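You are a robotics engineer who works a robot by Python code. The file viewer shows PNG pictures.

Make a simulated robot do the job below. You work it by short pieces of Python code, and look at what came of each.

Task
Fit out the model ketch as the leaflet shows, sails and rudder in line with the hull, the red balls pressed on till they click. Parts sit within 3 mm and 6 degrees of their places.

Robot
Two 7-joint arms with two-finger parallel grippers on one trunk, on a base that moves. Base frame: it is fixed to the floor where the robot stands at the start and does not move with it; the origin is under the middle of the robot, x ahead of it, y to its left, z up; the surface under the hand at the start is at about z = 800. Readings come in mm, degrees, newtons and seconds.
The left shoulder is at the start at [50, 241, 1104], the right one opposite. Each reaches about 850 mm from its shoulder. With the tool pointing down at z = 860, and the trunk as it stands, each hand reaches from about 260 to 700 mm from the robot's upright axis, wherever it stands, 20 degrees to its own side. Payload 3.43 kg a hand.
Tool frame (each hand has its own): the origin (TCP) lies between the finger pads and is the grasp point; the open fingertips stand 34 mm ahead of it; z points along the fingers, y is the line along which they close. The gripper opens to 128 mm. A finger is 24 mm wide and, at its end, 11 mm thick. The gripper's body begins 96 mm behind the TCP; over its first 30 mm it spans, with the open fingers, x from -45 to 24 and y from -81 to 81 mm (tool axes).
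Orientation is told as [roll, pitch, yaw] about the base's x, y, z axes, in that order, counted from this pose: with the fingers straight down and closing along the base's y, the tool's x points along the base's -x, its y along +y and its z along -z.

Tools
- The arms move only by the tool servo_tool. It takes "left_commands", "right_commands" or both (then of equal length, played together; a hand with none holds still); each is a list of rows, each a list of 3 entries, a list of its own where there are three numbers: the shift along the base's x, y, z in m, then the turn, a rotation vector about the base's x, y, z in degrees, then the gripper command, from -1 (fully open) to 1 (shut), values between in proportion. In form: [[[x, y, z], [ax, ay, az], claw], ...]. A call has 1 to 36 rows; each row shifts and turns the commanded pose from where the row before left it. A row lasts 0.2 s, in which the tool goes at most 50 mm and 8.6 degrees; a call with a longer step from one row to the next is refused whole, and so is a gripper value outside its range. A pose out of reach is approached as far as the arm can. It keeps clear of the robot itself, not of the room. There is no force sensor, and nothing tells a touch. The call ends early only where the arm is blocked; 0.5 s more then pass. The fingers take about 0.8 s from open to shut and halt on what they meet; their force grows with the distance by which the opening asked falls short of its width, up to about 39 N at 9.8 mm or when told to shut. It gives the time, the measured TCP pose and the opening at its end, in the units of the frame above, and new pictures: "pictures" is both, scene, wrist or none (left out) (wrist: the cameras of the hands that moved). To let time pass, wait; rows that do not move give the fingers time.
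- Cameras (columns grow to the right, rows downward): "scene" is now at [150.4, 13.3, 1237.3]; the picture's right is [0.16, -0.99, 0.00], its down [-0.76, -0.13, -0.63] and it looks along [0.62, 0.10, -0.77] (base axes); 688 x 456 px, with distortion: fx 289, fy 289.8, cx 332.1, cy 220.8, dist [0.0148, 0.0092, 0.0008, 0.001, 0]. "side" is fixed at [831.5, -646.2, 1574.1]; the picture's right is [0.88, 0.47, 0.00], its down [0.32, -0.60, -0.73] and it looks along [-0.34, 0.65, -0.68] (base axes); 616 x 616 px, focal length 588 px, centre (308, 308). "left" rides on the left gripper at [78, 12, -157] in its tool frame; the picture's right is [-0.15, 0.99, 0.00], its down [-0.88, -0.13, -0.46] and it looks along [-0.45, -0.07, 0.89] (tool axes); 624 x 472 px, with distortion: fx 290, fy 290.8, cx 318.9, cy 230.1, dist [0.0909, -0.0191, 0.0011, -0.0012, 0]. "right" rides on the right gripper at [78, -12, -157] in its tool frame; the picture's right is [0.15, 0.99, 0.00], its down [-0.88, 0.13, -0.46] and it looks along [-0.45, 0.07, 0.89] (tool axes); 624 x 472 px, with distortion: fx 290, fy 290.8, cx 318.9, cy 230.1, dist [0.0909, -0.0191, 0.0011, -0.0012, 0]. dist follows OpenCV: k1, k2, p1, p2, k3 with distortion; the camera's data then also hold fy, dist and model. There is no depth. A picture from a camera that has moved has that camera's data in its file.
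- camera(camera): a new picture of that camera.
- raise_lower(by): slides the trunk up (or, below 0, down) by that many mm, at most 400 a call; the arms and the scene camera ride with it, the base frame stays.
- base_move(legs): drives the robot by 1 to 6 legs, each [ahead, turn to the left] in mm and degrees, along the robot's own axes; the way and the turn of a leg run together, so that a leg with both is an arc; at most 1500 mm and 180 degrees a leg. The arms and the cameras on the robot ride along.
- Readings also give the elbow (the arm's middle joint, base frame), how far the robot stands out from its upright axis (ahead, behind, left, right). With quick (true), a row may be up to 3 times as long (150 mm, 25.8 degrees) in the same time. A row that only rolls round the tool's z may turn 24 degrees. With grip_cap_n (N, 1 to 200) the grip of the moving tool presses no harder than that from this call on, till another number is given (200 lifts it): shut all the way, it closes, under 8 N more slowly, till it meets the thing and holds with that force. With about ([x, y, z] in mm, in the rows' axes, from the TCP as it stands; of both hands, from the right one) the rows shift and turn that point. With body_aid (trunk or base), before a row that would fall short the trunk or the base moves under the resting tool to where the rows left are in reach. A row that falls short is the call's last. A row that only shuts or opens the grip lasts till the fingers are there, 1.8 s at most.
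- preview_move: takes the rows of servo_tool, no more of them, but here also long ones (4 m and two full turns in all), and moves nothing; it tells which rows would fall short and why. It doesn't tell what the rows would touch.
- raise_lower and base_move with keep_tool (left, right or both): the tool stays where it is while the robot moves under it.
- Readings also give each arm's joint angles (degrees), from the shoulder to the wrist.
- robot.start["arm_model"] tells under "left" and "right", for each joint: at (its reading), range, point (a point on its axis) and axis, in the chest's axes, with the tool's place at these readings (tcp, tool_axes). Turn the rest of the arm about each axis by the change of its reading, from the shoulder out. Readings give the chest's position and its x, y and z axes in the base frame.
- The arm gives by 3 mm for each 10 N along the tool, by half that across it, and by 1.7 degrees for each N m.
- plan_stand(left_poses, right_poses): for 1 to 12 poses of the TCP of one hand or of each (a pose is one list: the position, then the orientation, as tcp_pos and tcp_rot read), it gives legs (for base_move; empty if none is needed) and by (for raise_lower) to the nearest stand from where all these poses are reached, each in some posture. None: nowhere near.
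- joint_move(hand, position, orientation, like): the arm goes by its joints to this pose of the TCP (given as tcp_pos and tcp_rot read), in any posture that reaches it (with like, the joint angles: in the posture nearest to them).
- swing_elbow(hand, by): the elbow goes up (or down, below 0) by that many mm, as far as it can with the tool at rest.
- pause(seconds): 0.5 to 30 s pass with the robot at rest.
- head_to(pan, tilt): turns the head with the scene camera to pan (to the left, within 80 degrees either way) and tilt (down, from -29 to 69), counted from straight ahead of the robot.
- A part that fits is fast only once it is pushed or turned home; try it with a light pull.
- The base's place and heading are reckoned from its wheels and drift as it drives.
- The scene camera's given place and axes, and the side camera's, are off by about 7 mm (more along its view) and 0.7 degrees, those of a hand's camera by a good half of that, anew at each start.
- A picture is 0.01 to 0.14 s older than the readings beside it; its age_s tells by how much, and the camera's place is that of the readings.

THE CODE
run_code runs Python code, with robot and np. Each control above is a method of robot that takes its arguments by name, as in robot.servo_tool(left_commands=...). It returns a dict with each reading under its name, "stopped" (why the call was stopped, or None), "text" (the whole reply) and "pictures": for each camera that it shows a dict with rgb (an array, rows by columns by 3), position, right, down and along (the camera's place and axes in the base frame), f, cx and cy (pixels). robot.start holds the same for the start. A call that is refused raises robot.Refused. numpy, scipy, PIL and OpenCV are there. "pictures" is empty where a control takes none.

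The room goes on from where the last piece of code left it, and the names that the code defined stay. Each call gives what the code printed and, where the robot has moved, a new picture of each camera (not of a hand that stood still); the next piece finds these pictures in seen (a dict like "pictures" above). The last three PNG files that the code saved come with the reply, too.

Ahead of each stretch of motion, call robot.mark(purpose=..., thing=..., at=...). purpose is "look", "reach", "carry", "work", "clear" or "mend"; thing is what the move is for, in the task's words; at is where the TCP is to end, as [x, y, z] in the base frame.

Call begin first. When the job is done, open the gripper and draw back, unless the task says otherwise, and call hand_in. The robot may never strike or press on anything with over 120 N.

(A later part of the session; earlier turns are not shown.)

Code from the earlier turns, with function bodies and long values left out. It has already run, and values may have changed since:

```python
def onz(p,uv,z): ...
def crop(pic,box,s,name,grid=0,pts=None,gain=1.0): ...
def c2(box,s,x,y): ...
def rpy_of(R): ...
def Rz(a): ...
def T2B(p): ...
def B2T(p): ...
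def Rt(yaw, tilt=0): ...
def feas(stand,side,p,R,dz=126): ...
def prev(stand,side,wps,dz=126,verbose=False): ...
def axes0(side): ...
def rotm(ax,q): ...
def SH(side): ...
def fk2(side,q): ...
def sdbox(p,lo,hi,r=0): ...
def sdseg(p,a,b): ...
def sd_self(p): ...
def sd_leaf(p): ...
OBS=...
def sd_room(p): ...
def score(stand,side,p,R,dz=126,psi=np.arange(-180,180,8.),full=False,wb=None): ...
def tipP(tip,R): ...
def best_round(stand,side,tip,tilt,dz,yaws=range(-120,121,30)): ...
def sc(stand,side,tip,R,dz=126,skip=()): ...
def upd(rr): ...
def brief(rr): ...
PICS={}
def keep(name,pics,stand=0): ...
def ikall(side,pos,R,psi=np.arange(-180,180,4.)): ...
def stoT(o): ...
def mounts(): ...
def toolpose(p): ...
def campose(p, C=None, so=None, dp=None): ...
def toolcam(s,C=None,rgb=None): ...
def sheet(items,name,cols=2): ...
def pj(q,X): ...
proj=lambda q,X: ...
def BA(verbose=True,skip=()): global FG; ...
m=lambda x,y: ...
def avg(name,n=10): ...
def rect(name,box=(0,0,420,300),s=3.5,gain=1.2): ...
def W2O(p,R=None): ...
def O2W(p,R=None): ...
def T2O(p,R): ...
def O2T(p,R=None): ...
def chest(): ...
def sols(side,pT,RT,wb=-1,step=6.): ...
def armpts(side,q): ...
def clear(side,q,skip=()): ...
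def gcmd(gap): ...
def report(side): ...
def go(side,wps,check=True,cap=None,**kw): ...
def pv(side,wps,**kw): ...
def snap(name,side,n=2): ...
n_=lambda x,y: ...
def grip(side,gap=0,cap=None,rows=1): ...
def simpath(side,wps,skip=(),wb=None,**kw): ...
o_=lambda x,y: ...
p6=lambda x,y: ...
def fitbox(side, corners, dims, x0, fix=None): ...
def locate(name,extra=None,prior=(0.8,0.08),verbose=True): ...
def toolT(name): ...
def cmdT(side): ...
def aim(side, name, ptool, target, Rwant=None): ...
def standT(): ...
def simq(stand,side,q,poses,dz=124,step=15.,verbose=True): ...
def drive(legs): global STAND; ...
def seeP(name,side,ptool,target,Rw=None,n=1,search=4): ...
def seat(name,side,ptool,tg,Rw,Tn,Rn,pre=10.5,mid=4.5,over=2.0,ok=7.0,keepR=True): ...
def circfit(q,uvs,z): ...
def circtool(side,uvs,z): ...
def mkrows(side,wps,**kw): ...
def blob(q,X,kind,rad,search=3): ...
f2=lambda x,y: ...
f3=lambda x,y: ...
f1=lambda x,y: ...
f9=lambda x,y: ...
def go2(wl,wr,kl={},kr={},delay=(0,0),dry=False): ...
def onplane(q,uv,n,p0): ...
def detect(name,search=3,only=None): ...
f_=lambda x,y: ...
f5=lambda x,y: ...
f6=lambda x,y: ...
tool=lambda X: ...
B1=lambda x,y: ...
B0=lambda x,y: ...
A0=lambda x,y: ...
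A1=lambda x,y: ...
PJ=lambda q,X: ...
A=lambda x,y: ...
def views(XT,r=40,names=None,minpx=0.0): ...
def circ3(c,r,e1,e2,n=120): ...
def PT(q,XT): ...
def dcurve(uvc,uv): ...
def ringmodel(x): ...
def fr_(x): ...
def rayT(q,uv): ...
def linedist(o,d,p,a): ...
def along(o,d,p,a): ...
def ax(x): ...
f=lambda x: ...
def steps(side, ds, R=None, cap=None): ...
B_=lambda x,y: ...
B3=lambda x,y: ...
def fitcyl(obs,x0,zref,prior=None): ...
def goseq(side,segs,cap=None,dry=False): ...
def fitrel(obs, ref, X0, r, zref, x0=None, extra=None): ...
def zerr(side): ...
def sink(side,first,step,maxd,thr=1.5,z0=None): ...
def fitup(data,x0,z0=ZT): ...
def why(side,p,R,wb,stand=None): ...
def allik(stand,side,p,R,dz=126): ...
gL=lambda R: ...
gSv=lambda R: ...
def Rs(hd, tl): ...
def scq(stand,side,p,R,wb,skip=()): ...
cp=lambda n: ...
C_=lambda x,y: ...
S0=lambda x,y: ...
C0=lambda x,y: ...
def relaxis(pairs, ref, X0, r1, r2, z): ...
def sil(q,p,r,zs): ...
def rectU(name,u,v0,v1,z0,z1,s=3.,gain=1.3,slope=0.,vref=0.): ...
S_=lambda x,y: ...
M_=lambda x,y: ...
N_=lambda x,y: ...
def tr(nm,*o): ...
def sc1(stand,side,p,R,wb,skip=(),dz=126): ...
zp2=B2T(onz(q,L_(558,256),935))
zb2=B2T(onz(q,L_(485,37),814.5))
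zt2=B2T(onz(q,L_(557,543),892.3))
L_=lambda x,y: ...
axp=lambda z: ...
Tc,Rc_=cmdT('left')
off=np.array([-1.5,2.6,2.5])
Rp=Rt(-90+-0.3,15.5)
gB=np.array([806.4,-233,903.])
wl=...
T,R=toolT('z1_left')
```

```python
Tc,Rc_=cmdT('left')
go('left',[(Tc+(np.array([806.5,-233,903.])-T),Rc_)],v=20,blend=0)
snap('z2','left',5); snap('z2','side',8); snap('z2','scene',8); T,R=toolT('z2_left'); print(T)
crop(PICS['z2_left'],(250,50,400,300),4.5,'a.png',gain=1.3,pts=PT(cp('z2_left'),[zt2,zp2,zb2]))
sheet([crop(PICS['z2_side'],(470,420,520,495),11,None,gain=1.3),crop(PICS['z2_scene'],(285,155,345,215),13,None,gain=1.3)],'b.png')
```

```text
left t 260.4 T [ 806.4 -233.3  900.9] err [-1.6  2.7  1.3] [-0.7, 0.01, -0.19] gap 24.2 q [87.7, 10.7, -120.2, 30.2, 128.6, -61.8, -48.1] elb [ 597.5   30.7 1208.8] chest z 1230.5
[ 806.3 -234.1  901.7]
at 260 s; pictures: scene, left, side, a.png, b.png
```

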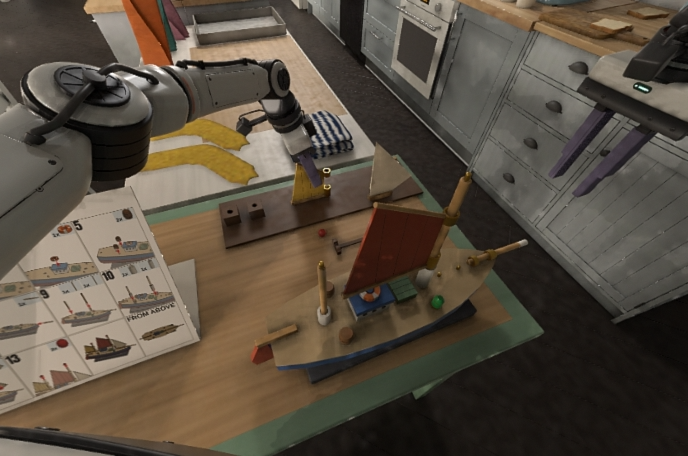

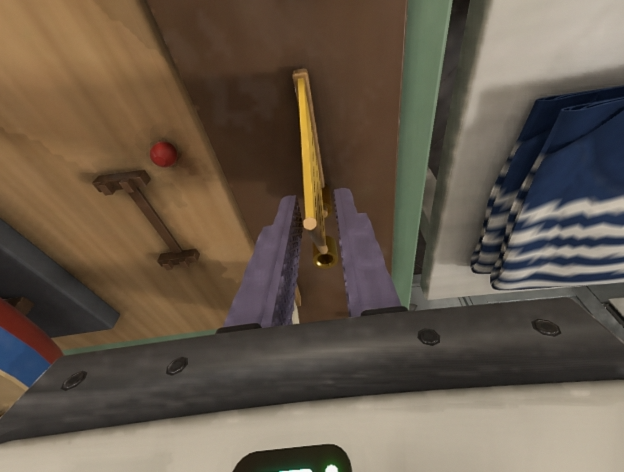

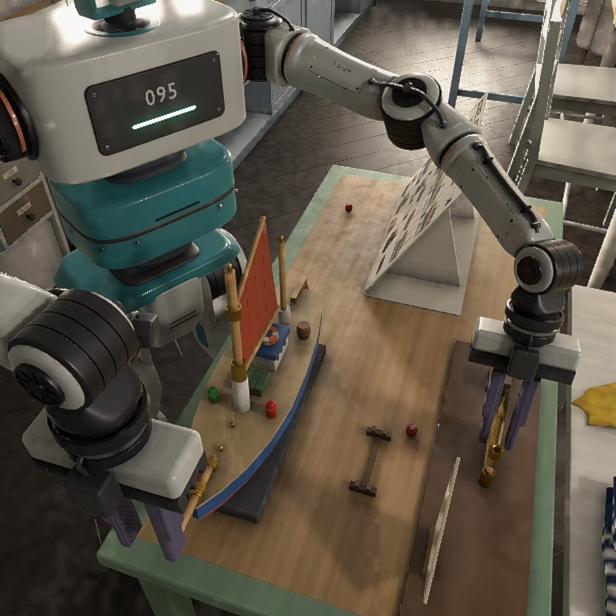

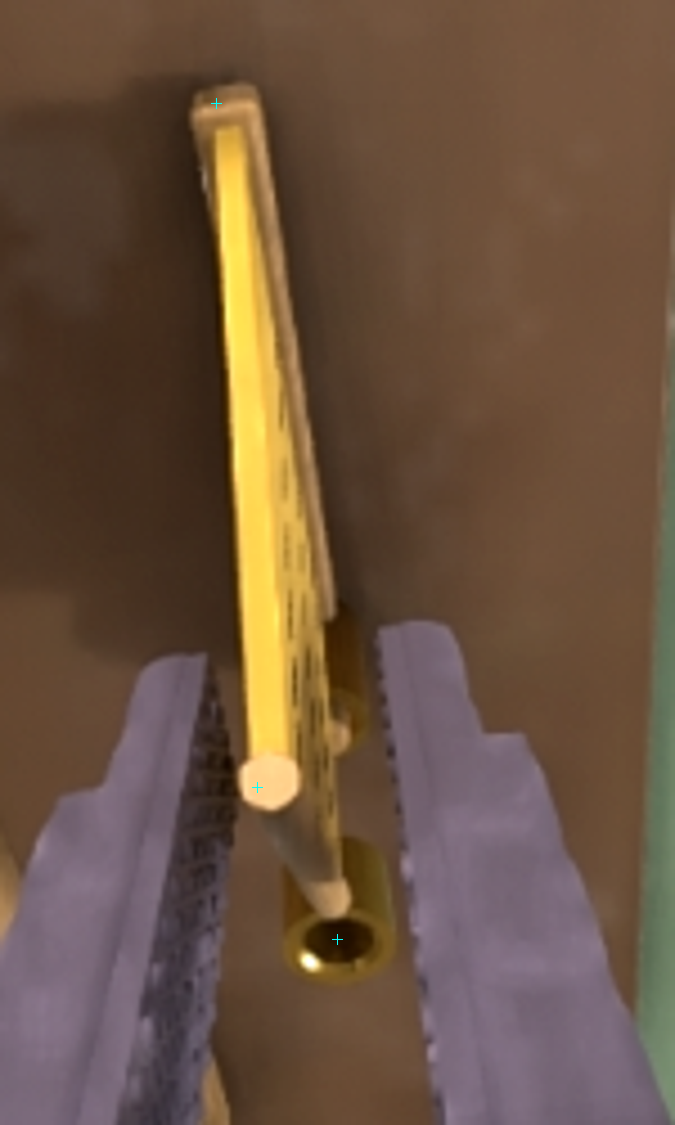

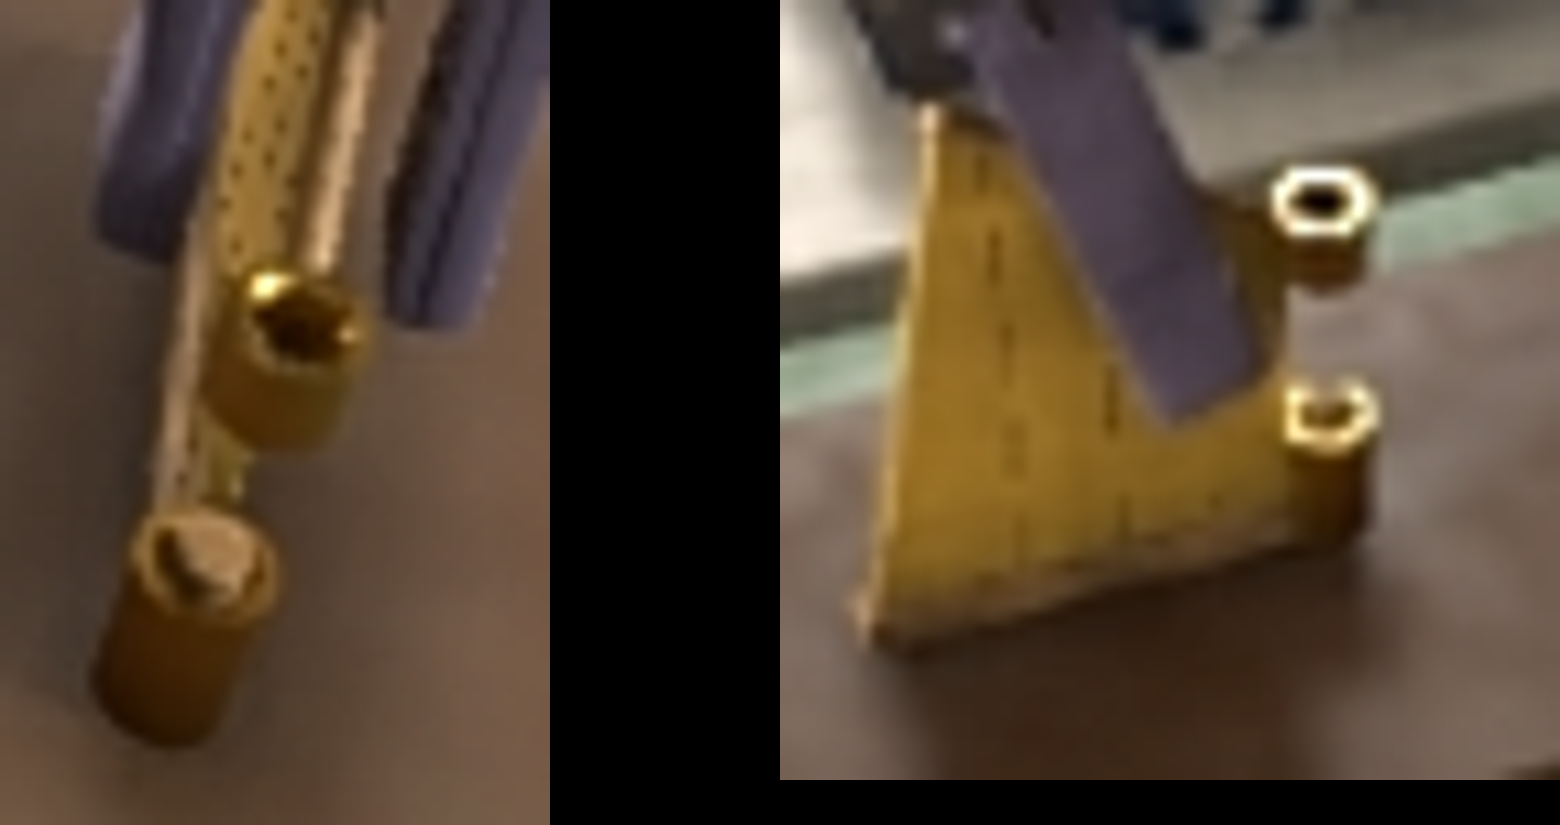

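```python
L_=lambda x,y:c2((250,50),4.5,x,y); q=cp('z2_left')
zt3=tr('top ring',('z2_left',L_(339,940)),('z2_side',c2((470,420),11,302,322)),('z1_left',c2((240,90),4.5,373,572)))
zp3=tr('peak',('z2_left',L_(270,781)),('z1_left',c2((240,90),4.5,321,388)),('k8_side',c2((452,362),7,397,197)))
zb3=B2T(onz(q,L_(227,108),814.5)); zt3l=B2T(onz(q,L_(339,940),zt3[2]))
for p_ in (zt3,zt3l,zp3,zb3): print(np.round(R.T@(p_-T),2).tolist())
dy=np.interp(0,[-35,25],[(R.T@(zt3l-T))[1],(R.T@(zp3-T))[1]]); print(dy)
if abs(dy)>0.8: steps('left',[R[:,1]*dy*0.6])
grip('left',0,cap=30)
snap('z3','left',5); snap('z3','side',8); snap('z3','scene',8); T,R=toolT('z3_left'); print(T)
crop(PICS['z3_left'],(250,50,400,300),4.5,'a.png',gain=1.3,pts=PT(cp('z3_left'),[zt3,zp3,zb3]))
sheet([crop(PICS['z3_side'],(470,420,520,495),11,None,gain=1.3),crop(PICS['z3_scene'],(285,155,345,215),13,None,gain=1.3)],'b.png')
```

```text
top ring [ 806.  -271.8  891.8] [0.4 0.1 0.3]
peak [ 806.8 -199.8  933.4] [0.5 0.5 0. ]
[-33.46, 0.02, 19.98]
[-33.48, 0.37, 19.98]
[24.07, 0.12, -40.1]
[81.84, 1.12, 66.96]
0.22315266414932064
left t 261.6 T [ 805.8 -233.7  902.3] err [-2.2  2.3  2.7] [-0.7, -0.09, -0.17] gap 2.9 q [87.8, 10.7, -120.2, 30.4, 128.5, -61.8, -48.0] elb [ 592.1   29.2 1209.1] chest z 1230.4
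[ 806.2 -233.4  902.5]
at 262 s; pictures: scene, left, side, a.png, b.png
```

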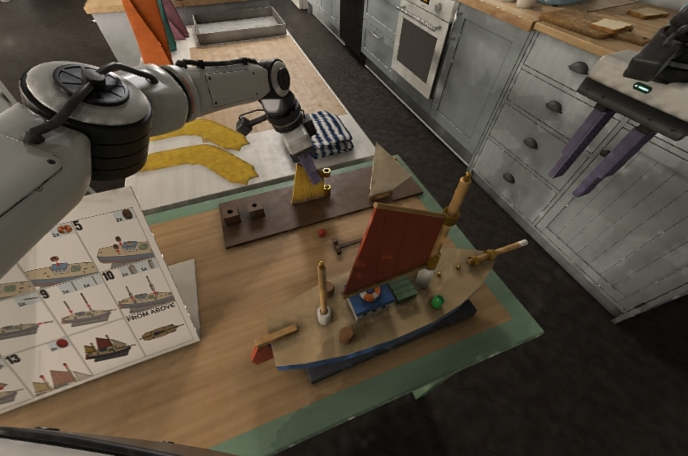

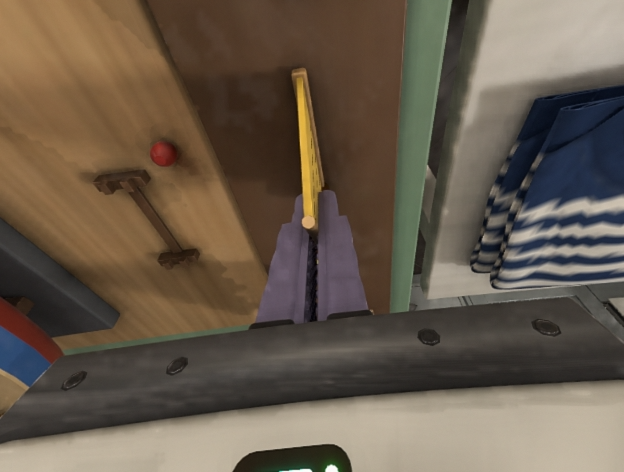

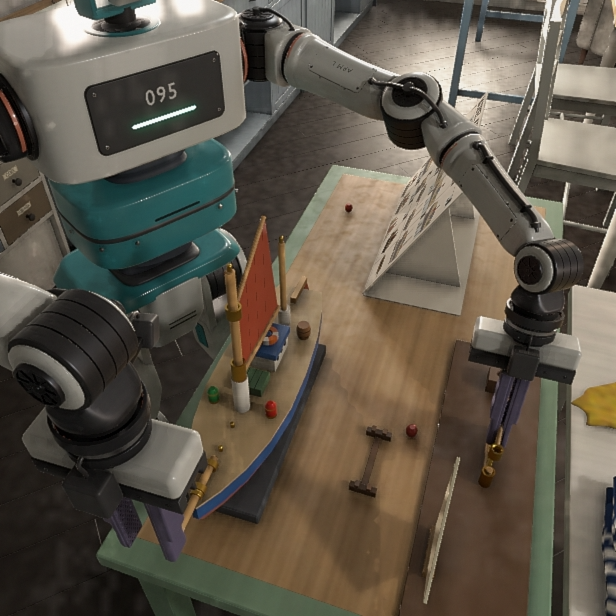

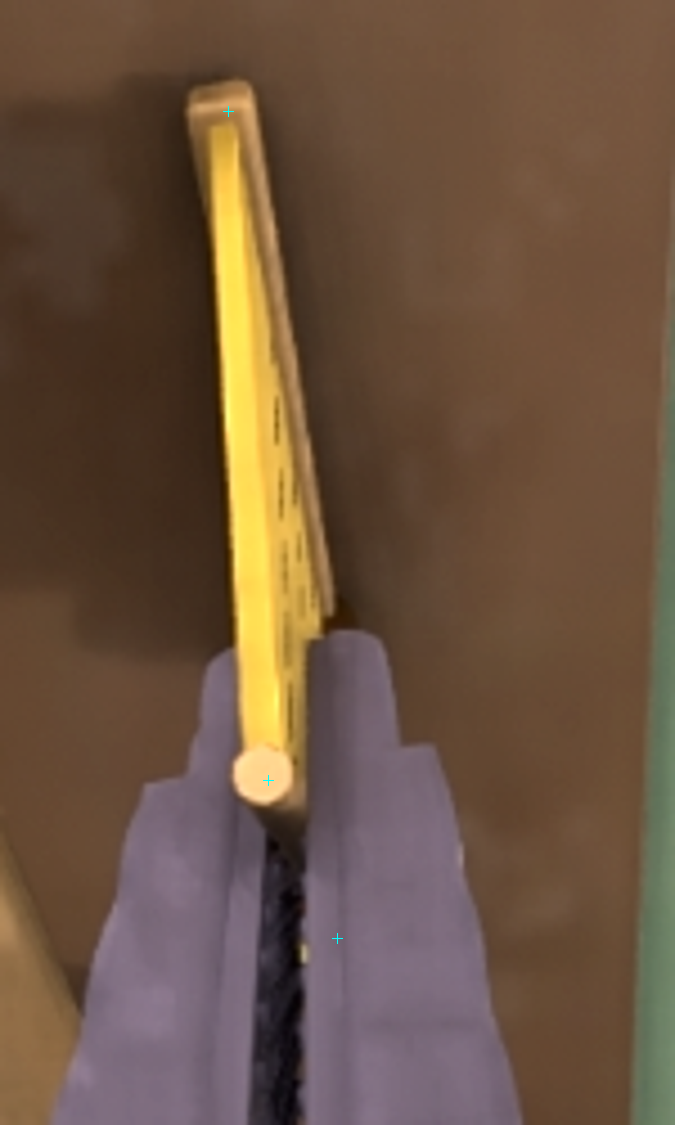

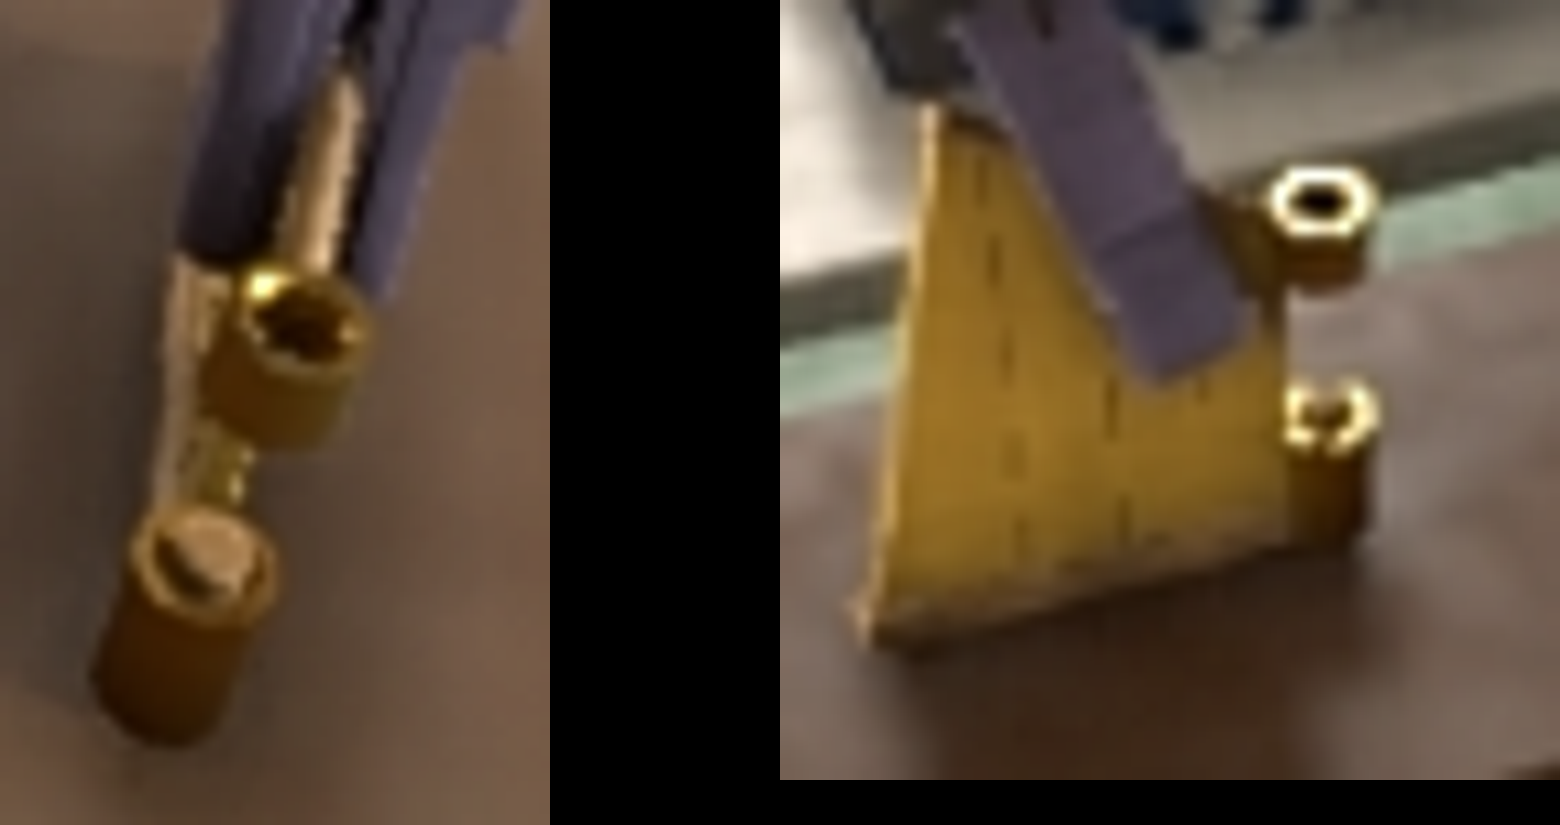

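```python
import inspect
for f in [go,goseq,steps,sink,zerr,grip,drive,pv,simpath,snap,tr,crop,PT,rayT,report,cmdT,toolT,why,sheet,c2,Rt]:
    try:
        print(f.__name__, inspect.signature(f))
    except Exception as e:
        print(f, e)
print(report())
print(cmdT('left'))
print(OBS.keys() if hasattr(OBS,'keys') else OBS)
snap('y0','side'); snap('y0','scene'); snap('y0','left')
print([k for k in PICS.keys()][-10:])
```

```text
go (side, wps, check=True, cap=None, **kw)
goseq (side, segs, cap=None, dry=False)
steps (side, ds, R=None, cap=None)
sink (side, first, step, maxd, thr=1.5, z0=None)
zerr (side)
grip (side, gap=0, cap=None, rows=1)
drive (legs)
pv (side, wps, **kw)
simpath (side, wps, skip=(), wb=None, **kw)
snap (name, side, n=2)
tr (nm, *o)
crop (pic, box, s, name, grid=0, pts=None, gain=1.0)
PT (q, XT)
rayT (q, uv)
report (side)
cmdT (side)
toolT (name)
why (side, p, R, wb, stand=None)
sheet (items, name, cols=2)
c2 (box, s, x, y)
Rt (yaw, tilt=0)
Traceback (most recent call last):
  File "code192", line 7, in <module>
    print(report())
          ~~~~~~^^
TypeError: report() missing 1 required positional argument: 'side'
at 262 s; pictures: none, as the robot has not moved
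```

```python
print(report('left'))
print(report('right'))
print(cmdT('left'))
print(OBS.keys() if hasattr(OBS,'keys') else OBS)
for k,v in OBS.items(): print(k,v)
snap('y0','side'); snap('y0','scene'); snap('y0','left')
print([k for k in PICS.keys()][-10:])
from PIL import Image
for c in ['side','scene','left']:
    q=PICS['y0_'+c]
    print(type(q), q.keys() if hasattr(q,'keys') else '')
    im=Image.fromarray(np.asarray(q['rgb']).astype(np.uint8)); im=im.resize((im.width*2,im.height*2),Image.LANCZOS); im.save(f'y0_{c}.png')
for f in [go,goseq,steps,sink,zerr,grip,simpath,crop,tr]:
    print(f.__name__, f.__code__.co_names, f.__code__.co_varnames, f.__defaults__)
```

```text
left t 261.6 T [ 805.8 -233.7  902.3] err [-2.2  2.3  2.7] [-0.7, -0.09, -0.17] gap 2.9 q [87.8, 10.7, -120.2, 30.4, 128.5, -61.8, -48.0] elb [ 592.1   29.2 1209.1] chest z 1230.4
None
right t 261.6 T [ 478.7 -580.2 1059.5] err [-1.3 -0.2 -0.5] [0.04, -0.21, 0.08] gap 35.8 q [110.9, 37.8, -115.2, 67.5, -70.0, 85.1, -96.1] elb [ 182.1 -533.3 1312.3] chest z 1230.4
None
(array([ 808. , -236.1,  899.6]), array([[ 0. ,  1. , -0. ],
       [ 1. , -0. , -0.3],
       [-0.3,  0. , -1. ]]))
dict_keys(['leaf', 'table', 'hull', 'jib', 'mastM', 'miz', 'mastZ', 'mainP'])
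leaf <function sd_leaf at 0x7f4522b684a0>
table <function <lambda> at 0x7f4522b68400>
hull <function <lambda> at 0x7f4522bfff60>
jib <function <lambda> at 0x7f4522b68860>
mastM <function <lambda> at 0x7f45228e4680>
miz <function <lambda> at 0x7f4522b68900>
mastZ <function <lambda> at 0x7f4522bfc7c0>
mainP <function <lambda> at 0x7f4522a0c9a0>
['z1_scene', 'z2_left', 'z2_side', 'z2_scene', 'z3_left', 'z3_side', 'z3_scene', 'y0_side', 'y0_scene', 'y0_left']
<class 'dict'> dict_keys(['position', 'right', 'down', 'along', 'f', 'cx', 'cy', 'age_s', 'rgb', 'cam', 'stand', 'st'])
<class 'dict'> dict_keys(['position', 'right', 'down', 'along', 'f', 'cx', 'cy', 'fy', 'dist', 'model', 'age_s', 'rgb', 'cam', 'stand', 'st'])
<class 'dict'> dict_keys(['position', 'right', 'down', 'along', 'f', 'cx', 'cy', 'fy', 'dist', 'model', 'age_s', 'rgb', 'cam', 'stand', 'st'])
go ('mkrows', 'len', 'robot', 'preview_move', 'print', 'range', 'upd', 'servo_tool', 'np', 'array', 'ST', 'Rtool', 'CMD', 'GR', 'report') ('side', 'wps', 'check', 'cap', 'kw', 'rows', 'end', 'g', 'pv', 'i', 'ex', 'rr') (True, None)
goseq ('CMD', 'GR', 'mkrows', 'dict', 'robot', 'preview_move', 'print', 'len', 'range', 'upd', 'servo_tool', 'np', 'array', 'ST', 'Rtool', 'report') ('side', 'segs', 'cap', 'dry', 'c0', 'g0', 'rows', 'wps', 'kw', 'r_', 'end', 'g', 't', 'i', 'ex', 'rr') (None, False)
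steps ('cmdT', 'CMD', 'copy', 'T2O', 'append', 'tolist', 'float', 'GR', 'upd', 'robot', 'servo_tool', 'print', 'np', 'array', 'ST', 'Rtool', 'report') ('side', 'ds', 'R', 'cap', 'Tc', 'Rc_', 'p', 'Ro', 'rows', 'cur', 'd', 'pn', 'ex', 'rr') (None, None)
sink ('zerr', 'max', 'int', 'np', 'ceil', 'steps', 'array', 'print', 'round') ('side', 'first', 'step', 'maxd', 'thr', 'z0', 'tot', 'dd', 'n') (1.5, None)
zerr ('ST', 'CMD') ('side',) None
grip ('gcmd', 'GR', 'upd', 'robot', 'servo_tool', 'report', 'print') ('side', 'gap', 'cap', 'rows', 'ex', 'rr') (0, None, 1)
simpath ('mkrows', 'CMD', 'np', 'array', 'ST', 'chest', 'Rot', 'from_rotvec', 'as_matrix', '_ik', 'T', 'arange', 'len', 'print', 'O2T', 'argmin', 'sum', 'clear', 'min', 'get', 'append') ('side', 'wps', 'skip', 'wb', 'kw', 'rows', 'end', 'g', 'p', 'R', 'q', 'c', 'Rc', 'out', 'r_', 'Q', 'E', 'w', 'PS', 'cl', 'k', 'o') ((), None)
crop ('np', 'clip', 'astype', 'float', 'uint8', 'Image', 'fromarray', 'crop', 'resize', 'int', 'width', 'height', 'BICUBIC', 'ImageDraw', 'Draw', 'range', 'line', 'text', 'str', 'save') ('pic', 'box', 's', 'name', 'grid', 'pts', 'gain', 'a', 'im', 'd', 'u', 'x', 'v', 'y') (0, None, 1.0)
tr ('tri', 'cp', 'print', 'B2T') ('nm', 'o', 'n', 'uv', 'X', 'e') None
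at 262 s; pictures: y0_side.png, y0_scene.png, y0_left.png
```

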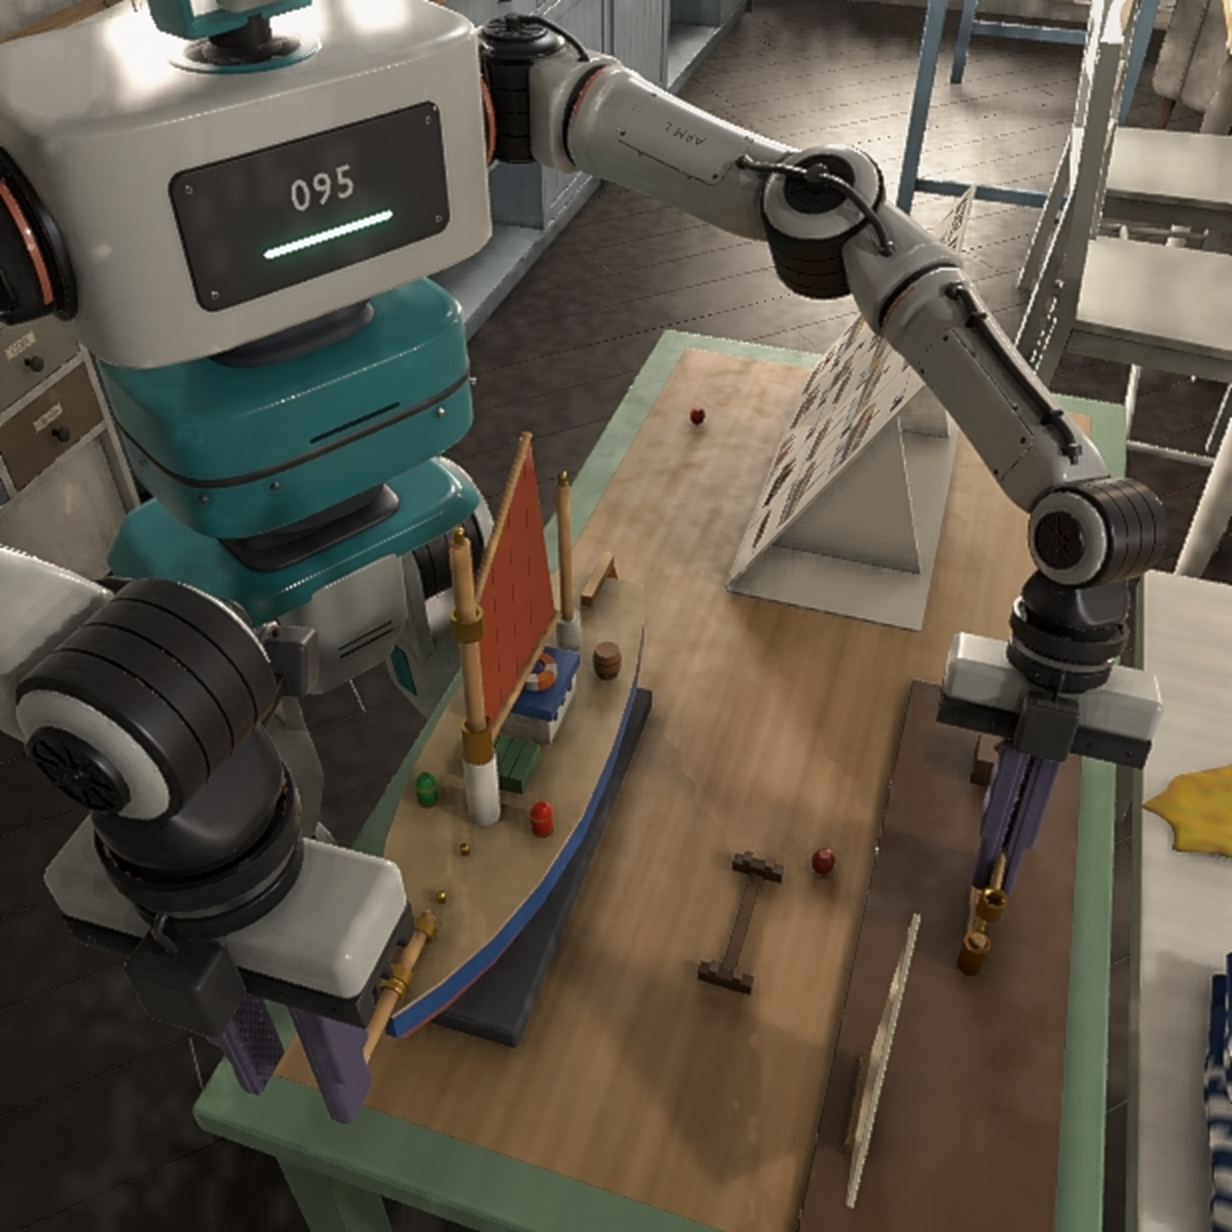

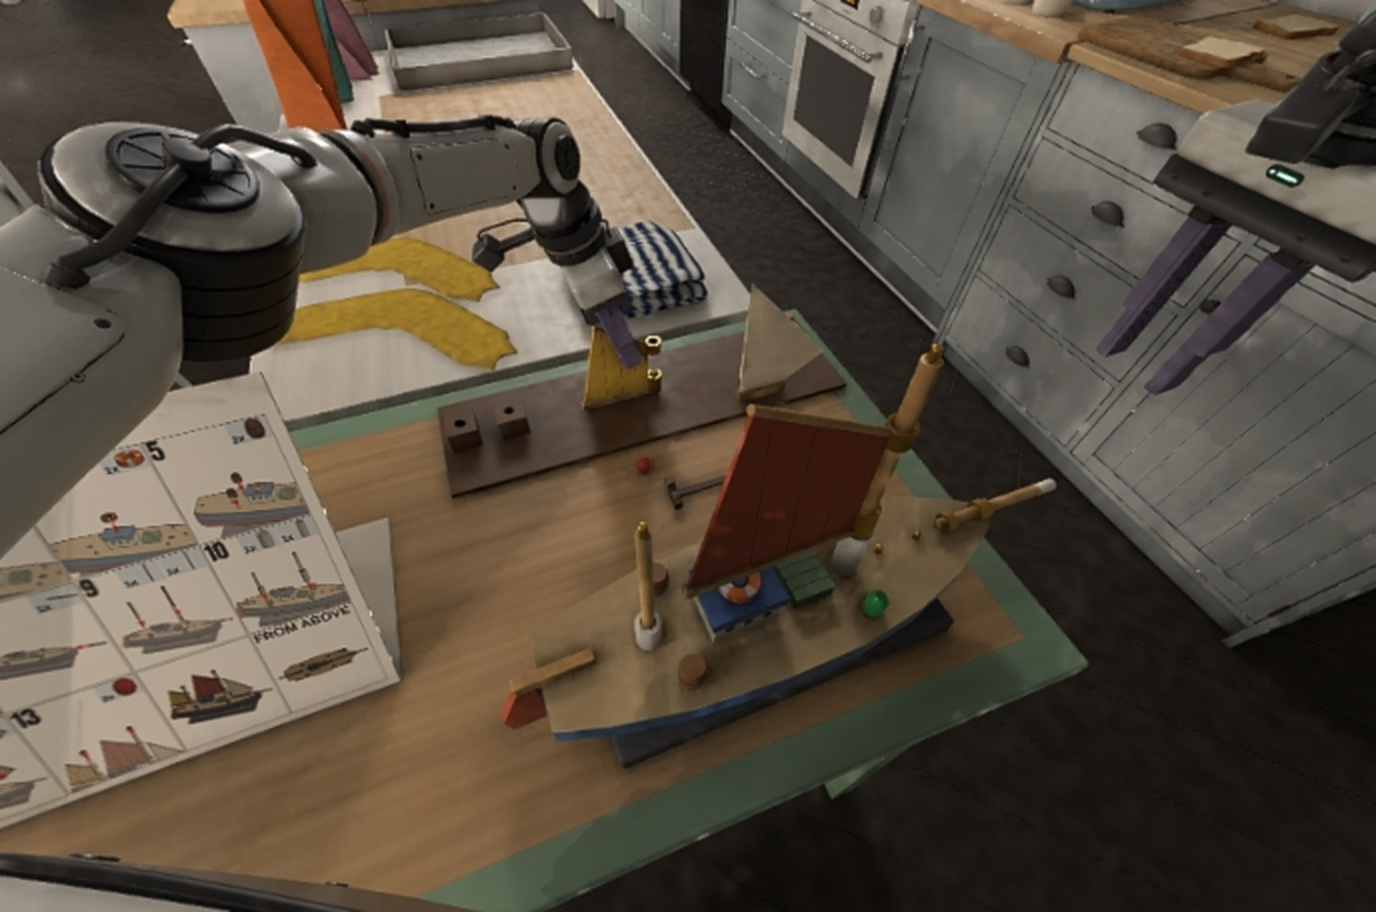

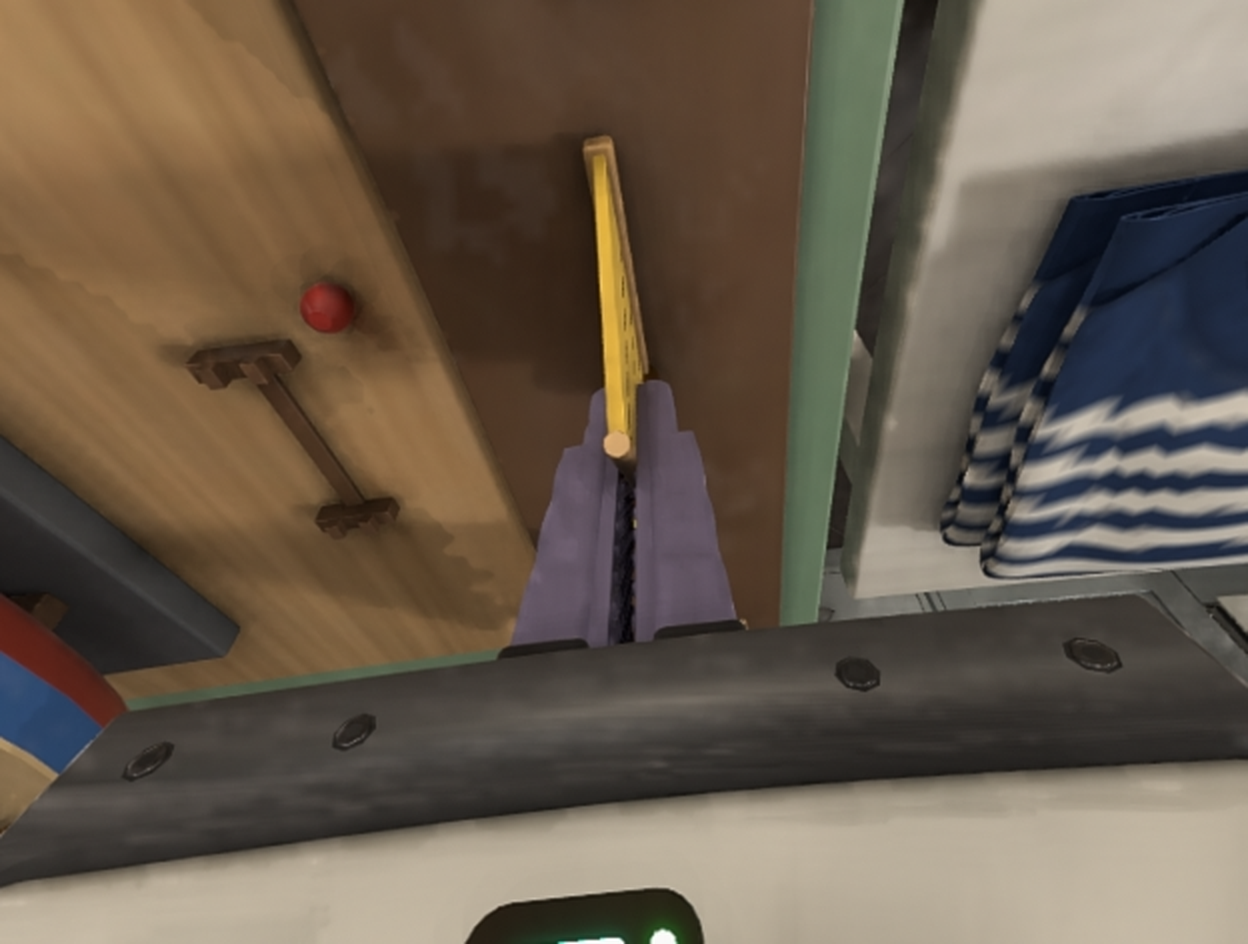

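```python
Tc,Rc=cmdT('left')
Rm=Rt(-90.3+0.27,15.5)
print(np.round(Rc,3)); print(np.round(Rm,3))
Tz3,Rz3=toolT('y0_left')
print(Tz3,np.round(Rz3,3))
lift=[(Tc+[0,0,46],Rc)]
carry=[(np.array([770,-205,1040.]),Rc),(np.array([640,-125,1165.]),Rm),(np.array([530,-104,1184.]),Rm),(np.array([456.0,-103.9,1177.5]),Rm)]
simpath('left',lift+carry,skip=('miz',))
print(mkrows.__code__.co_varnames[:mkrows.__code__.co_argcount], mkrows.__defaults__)
goseq('left',[(lift,dict(v=10)),(carry,dict())],dry=True)
```

```text
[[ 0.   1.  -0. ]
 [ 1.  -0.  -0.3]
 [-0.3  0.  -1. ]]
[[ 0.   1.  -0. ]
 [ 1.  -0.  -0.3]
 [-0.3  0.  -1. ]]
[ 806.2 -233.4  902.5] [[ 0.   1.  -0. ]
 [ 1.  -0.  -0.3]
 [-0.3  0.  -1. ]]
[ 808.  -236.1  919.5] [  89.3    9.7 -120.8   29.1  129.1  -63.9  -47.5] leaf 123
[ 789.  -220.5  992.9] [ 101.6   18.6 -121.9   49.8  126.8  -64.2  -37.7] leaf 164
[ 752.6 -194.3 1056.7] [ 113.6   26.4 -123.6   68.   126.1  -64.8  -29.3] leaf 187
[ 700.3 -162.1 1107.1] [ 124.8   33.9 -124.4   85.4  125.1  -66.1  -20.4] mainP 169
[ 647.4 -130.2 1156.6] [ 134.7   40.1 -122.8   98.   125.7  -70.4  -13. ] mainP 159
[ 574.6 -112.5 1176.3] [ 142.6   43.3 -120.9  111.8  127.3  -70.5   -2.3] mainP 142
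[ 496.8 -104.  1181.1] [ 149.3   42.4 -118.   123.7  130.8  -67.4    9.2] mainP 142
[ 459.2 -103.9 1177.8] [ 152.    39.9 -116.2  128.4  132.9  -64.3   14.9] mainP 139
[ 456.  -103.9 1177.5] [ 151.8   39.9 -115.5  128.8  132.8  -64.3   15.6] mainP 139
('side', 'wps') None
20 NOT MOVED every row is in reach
at 262 s; pictures: scene, side
```

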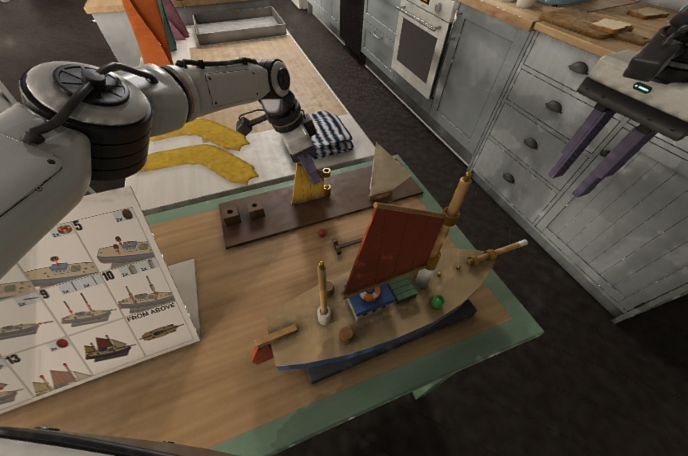

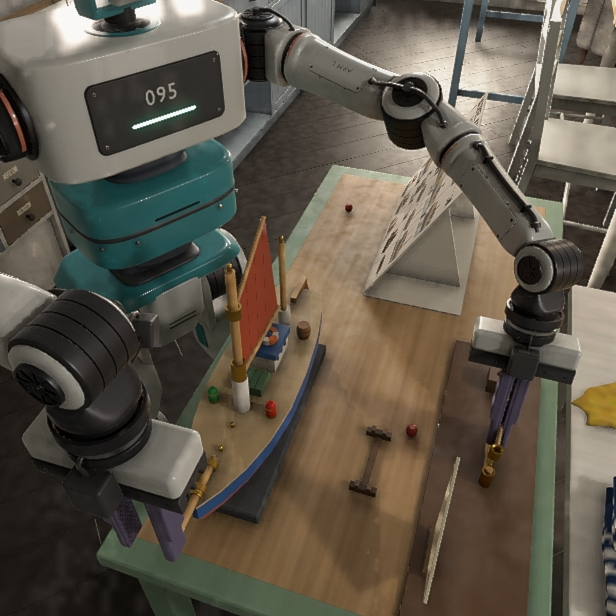

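```python
robot.mark(purpose='carry',thing='yellow mizzen sail',at=W2O(T2B(np.array([456.0,-103.9,1177.5]))).tolist())
goseq('left',[(lift,dict(v=10)),(carry,dict())])
snap('y1','side'); snap('y1','scene'); snap('y1','left')
print(toolT('y1_left'))
T1,R1=toolT('y1_left')
def mizpts(T1,R1):
    f=lambda X: T1+R1@(Rz3.T@(np.array(X)-Tz3))
    return dict(top=f([806.0,-271.8,891.8]),lo_top=f([806.0,-271.8,837]),lo_bot=f([806.0,-271.8,806.5]),peak=f([806.8,-199.8,933.4]))
mp=mizpts(T1,R1); print(mp)
for c in ['side','scene']:
    q=cp('y1_'+c)
    uv=PT(q,np.array([mp['top'],mp['lo_top'],mp['lo_bot'],Zpin,[454.3,-139.9,1066.8]]))
    print(c,uv)
    cx,cy=uv[2]
    crop(PICS['y1_'+c],(int(cx-40),int(cy-60),int(cx+40),int(cy+30)),10,f'y1_{c}.png',pts=uv,gain=1.3)
    print((int(cx-40),int(cy-60)))
```

```text
left t 266.0 T [ 453.  -101.4 1181.2] err [-3.   2.5  3.7] [-0.7, 0.1, -0.29] gap 2.9 q [149.3, 41.9, -112.2, 129.5, 131.1, -66.0, 17.2] elb [ 523.1  254.3 1436.3] chest z 1232.3
(array([ 453.3, -101.7, 1181.8]), array([[ 0. ,  1. , -0. ],
       [ 1. , -0. , -0.3],
       [-0.3, -0. , -1. ]]))
{'top': array([ 453.2, -140.1, 1171. ]), 'lo_top': array([ 453.1, -140.1, 1116.2]), 'lo_bot': array([ 453. , -140.1, 1085.7]), 'peak': array([ 453.9,  -68.1, 1212.7])}
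side [[277.2 177.7]
 [278.6 212.7]
 [279.3 230.8]
 [280.4 236.8]
 [280.6 241.7]]
(239, 170)
scene [[317.9 209.4]
 [320.  244.4]
 [321.  260. ]
 [320.8 263.9]
 [321.  267.7]]
(280, 199)
at 266 s; pictures: scene, left, side, y1_side.png, y1_scene.png
```

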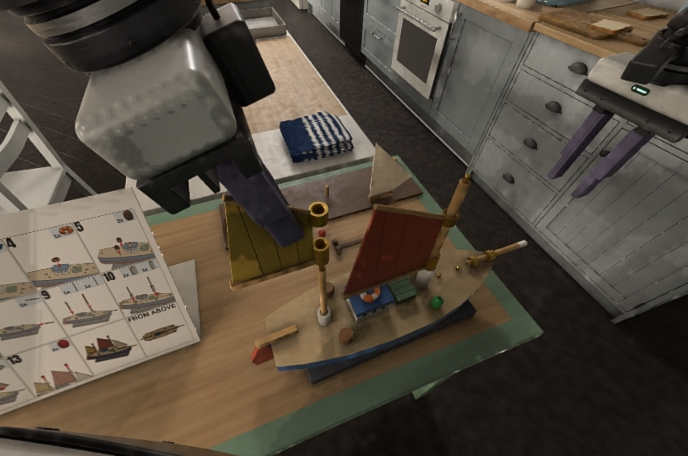

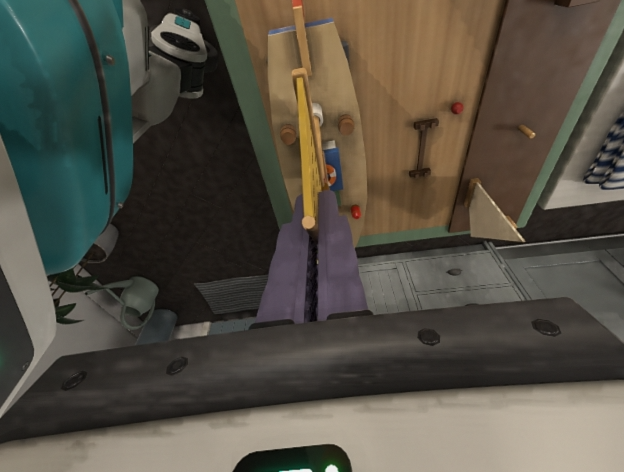

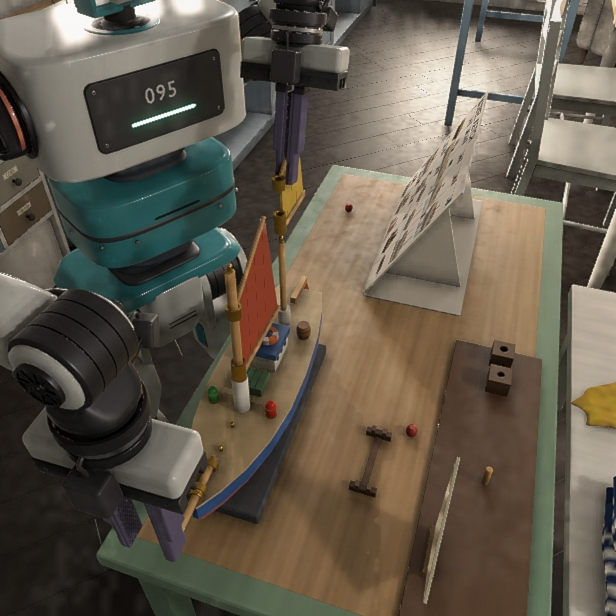

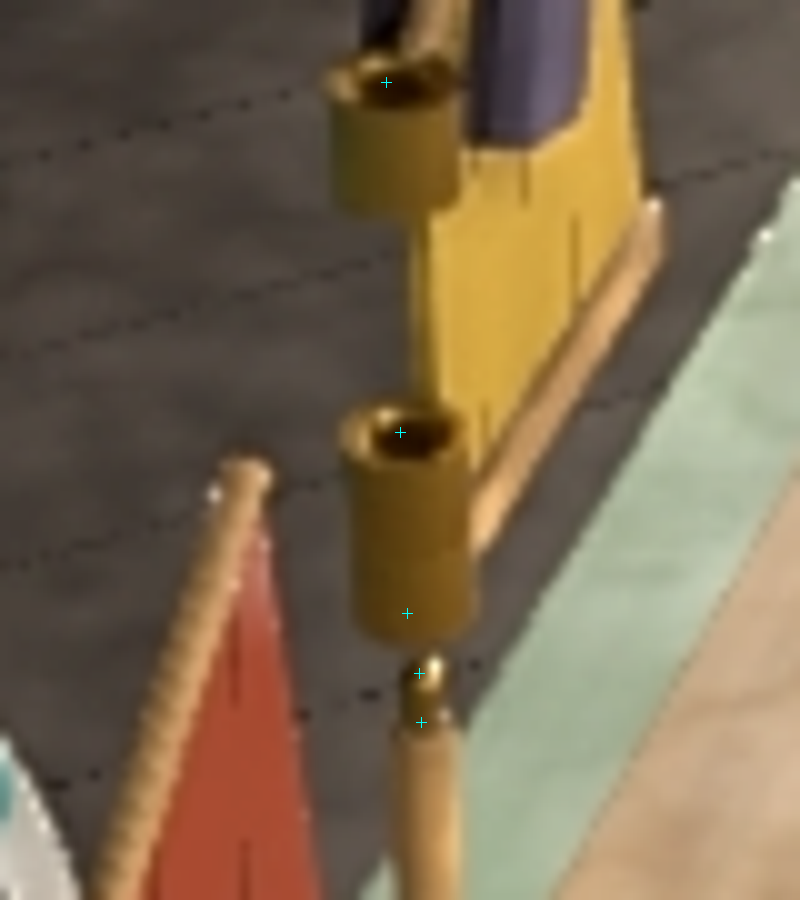

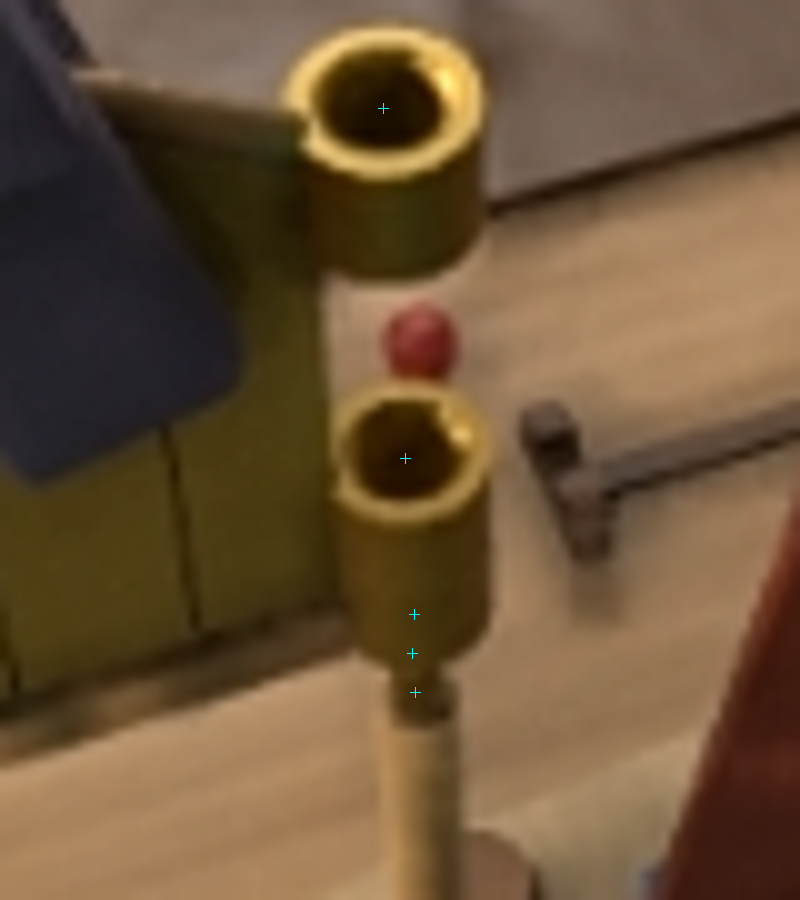

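```python
o1,o2=(239,170),(280,199)
o1=(239,170); 
def cc(o,x,y,s=10): return c2(o,s,x,y)
a=tr('top',('y1_side',cc(o1,393,79)),('y1_scene',cc(o2,386,101)))
b=tr('lo_top',('y1_side',cc(o1,407,434)),('y1_scene',cc(o2,412,451)))
c_=tr('wood',('y1_side',cc(o1,427,725)),('y1_scene',cc(o2,420,700)))
steps('left',[np.array([0.5,0.1,-4.]),np.array([0.4,0,-4.]),np.array([0,0,-3.])])
snap('y2','side'); snap('y2','scene'); snap('y2','left')
def showmiz(nm):
    T1,R1=toolT(nm+'_left')
    mp=mizpts(T1,R1); print(mp)
    ims=[]
    for c in ['side','scene']:
        q=cp(nm+'_'+c)
        uv=PT(q,np.array([mp['top'],mp['lo_top'],mp['lo_bot'],Zpin,[454.3,-139.9,1066.8]]))
        cx,cy=uv[1]
        crop(PICS[nm+'_'+c],(int(cx-40),int(cy-50),int(cx+40),int(cy+50)),10,f'{nm}_{c}.png',pts=uv,gain=1.3)
        print(c,(int(cx-40),int(cy-50)))
showmiz('y2')
```

```text
top [ 453.8 -140.3 1171.6] [0.3 0.3]
lo_top [ 454.  -140.9 1116.4] [0.3 0.3]
wood [ 454.4 -139.9 1065.9] [0.8 0.8]
left t 267.0 T [ 454.5 -101.2 1170.8] err [-2.4  2.6  4.3] [-0.7, 0.1, -0.39] gap 2.9 q [149.4, 41.7, -114.2, 130.9, 129.9, -63.9, 17.3] elb [ 522.9  253.3 1440.5] chest z 1232.3
{'top': array([ 454.5, -140.3, 1159.8]), 'lo_top': array([ 454.4, -140.2, 1105. ]), 'lo_bot': array([ 454.4, -140.2, 1074.5]), 'peak': array([ 455.2,  -68.3, 1201.4])}
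side (239, 169)
scene (280, 199)
at 267 s; pictures: scene, left, side, y2_side.png, y2_scene.png
```

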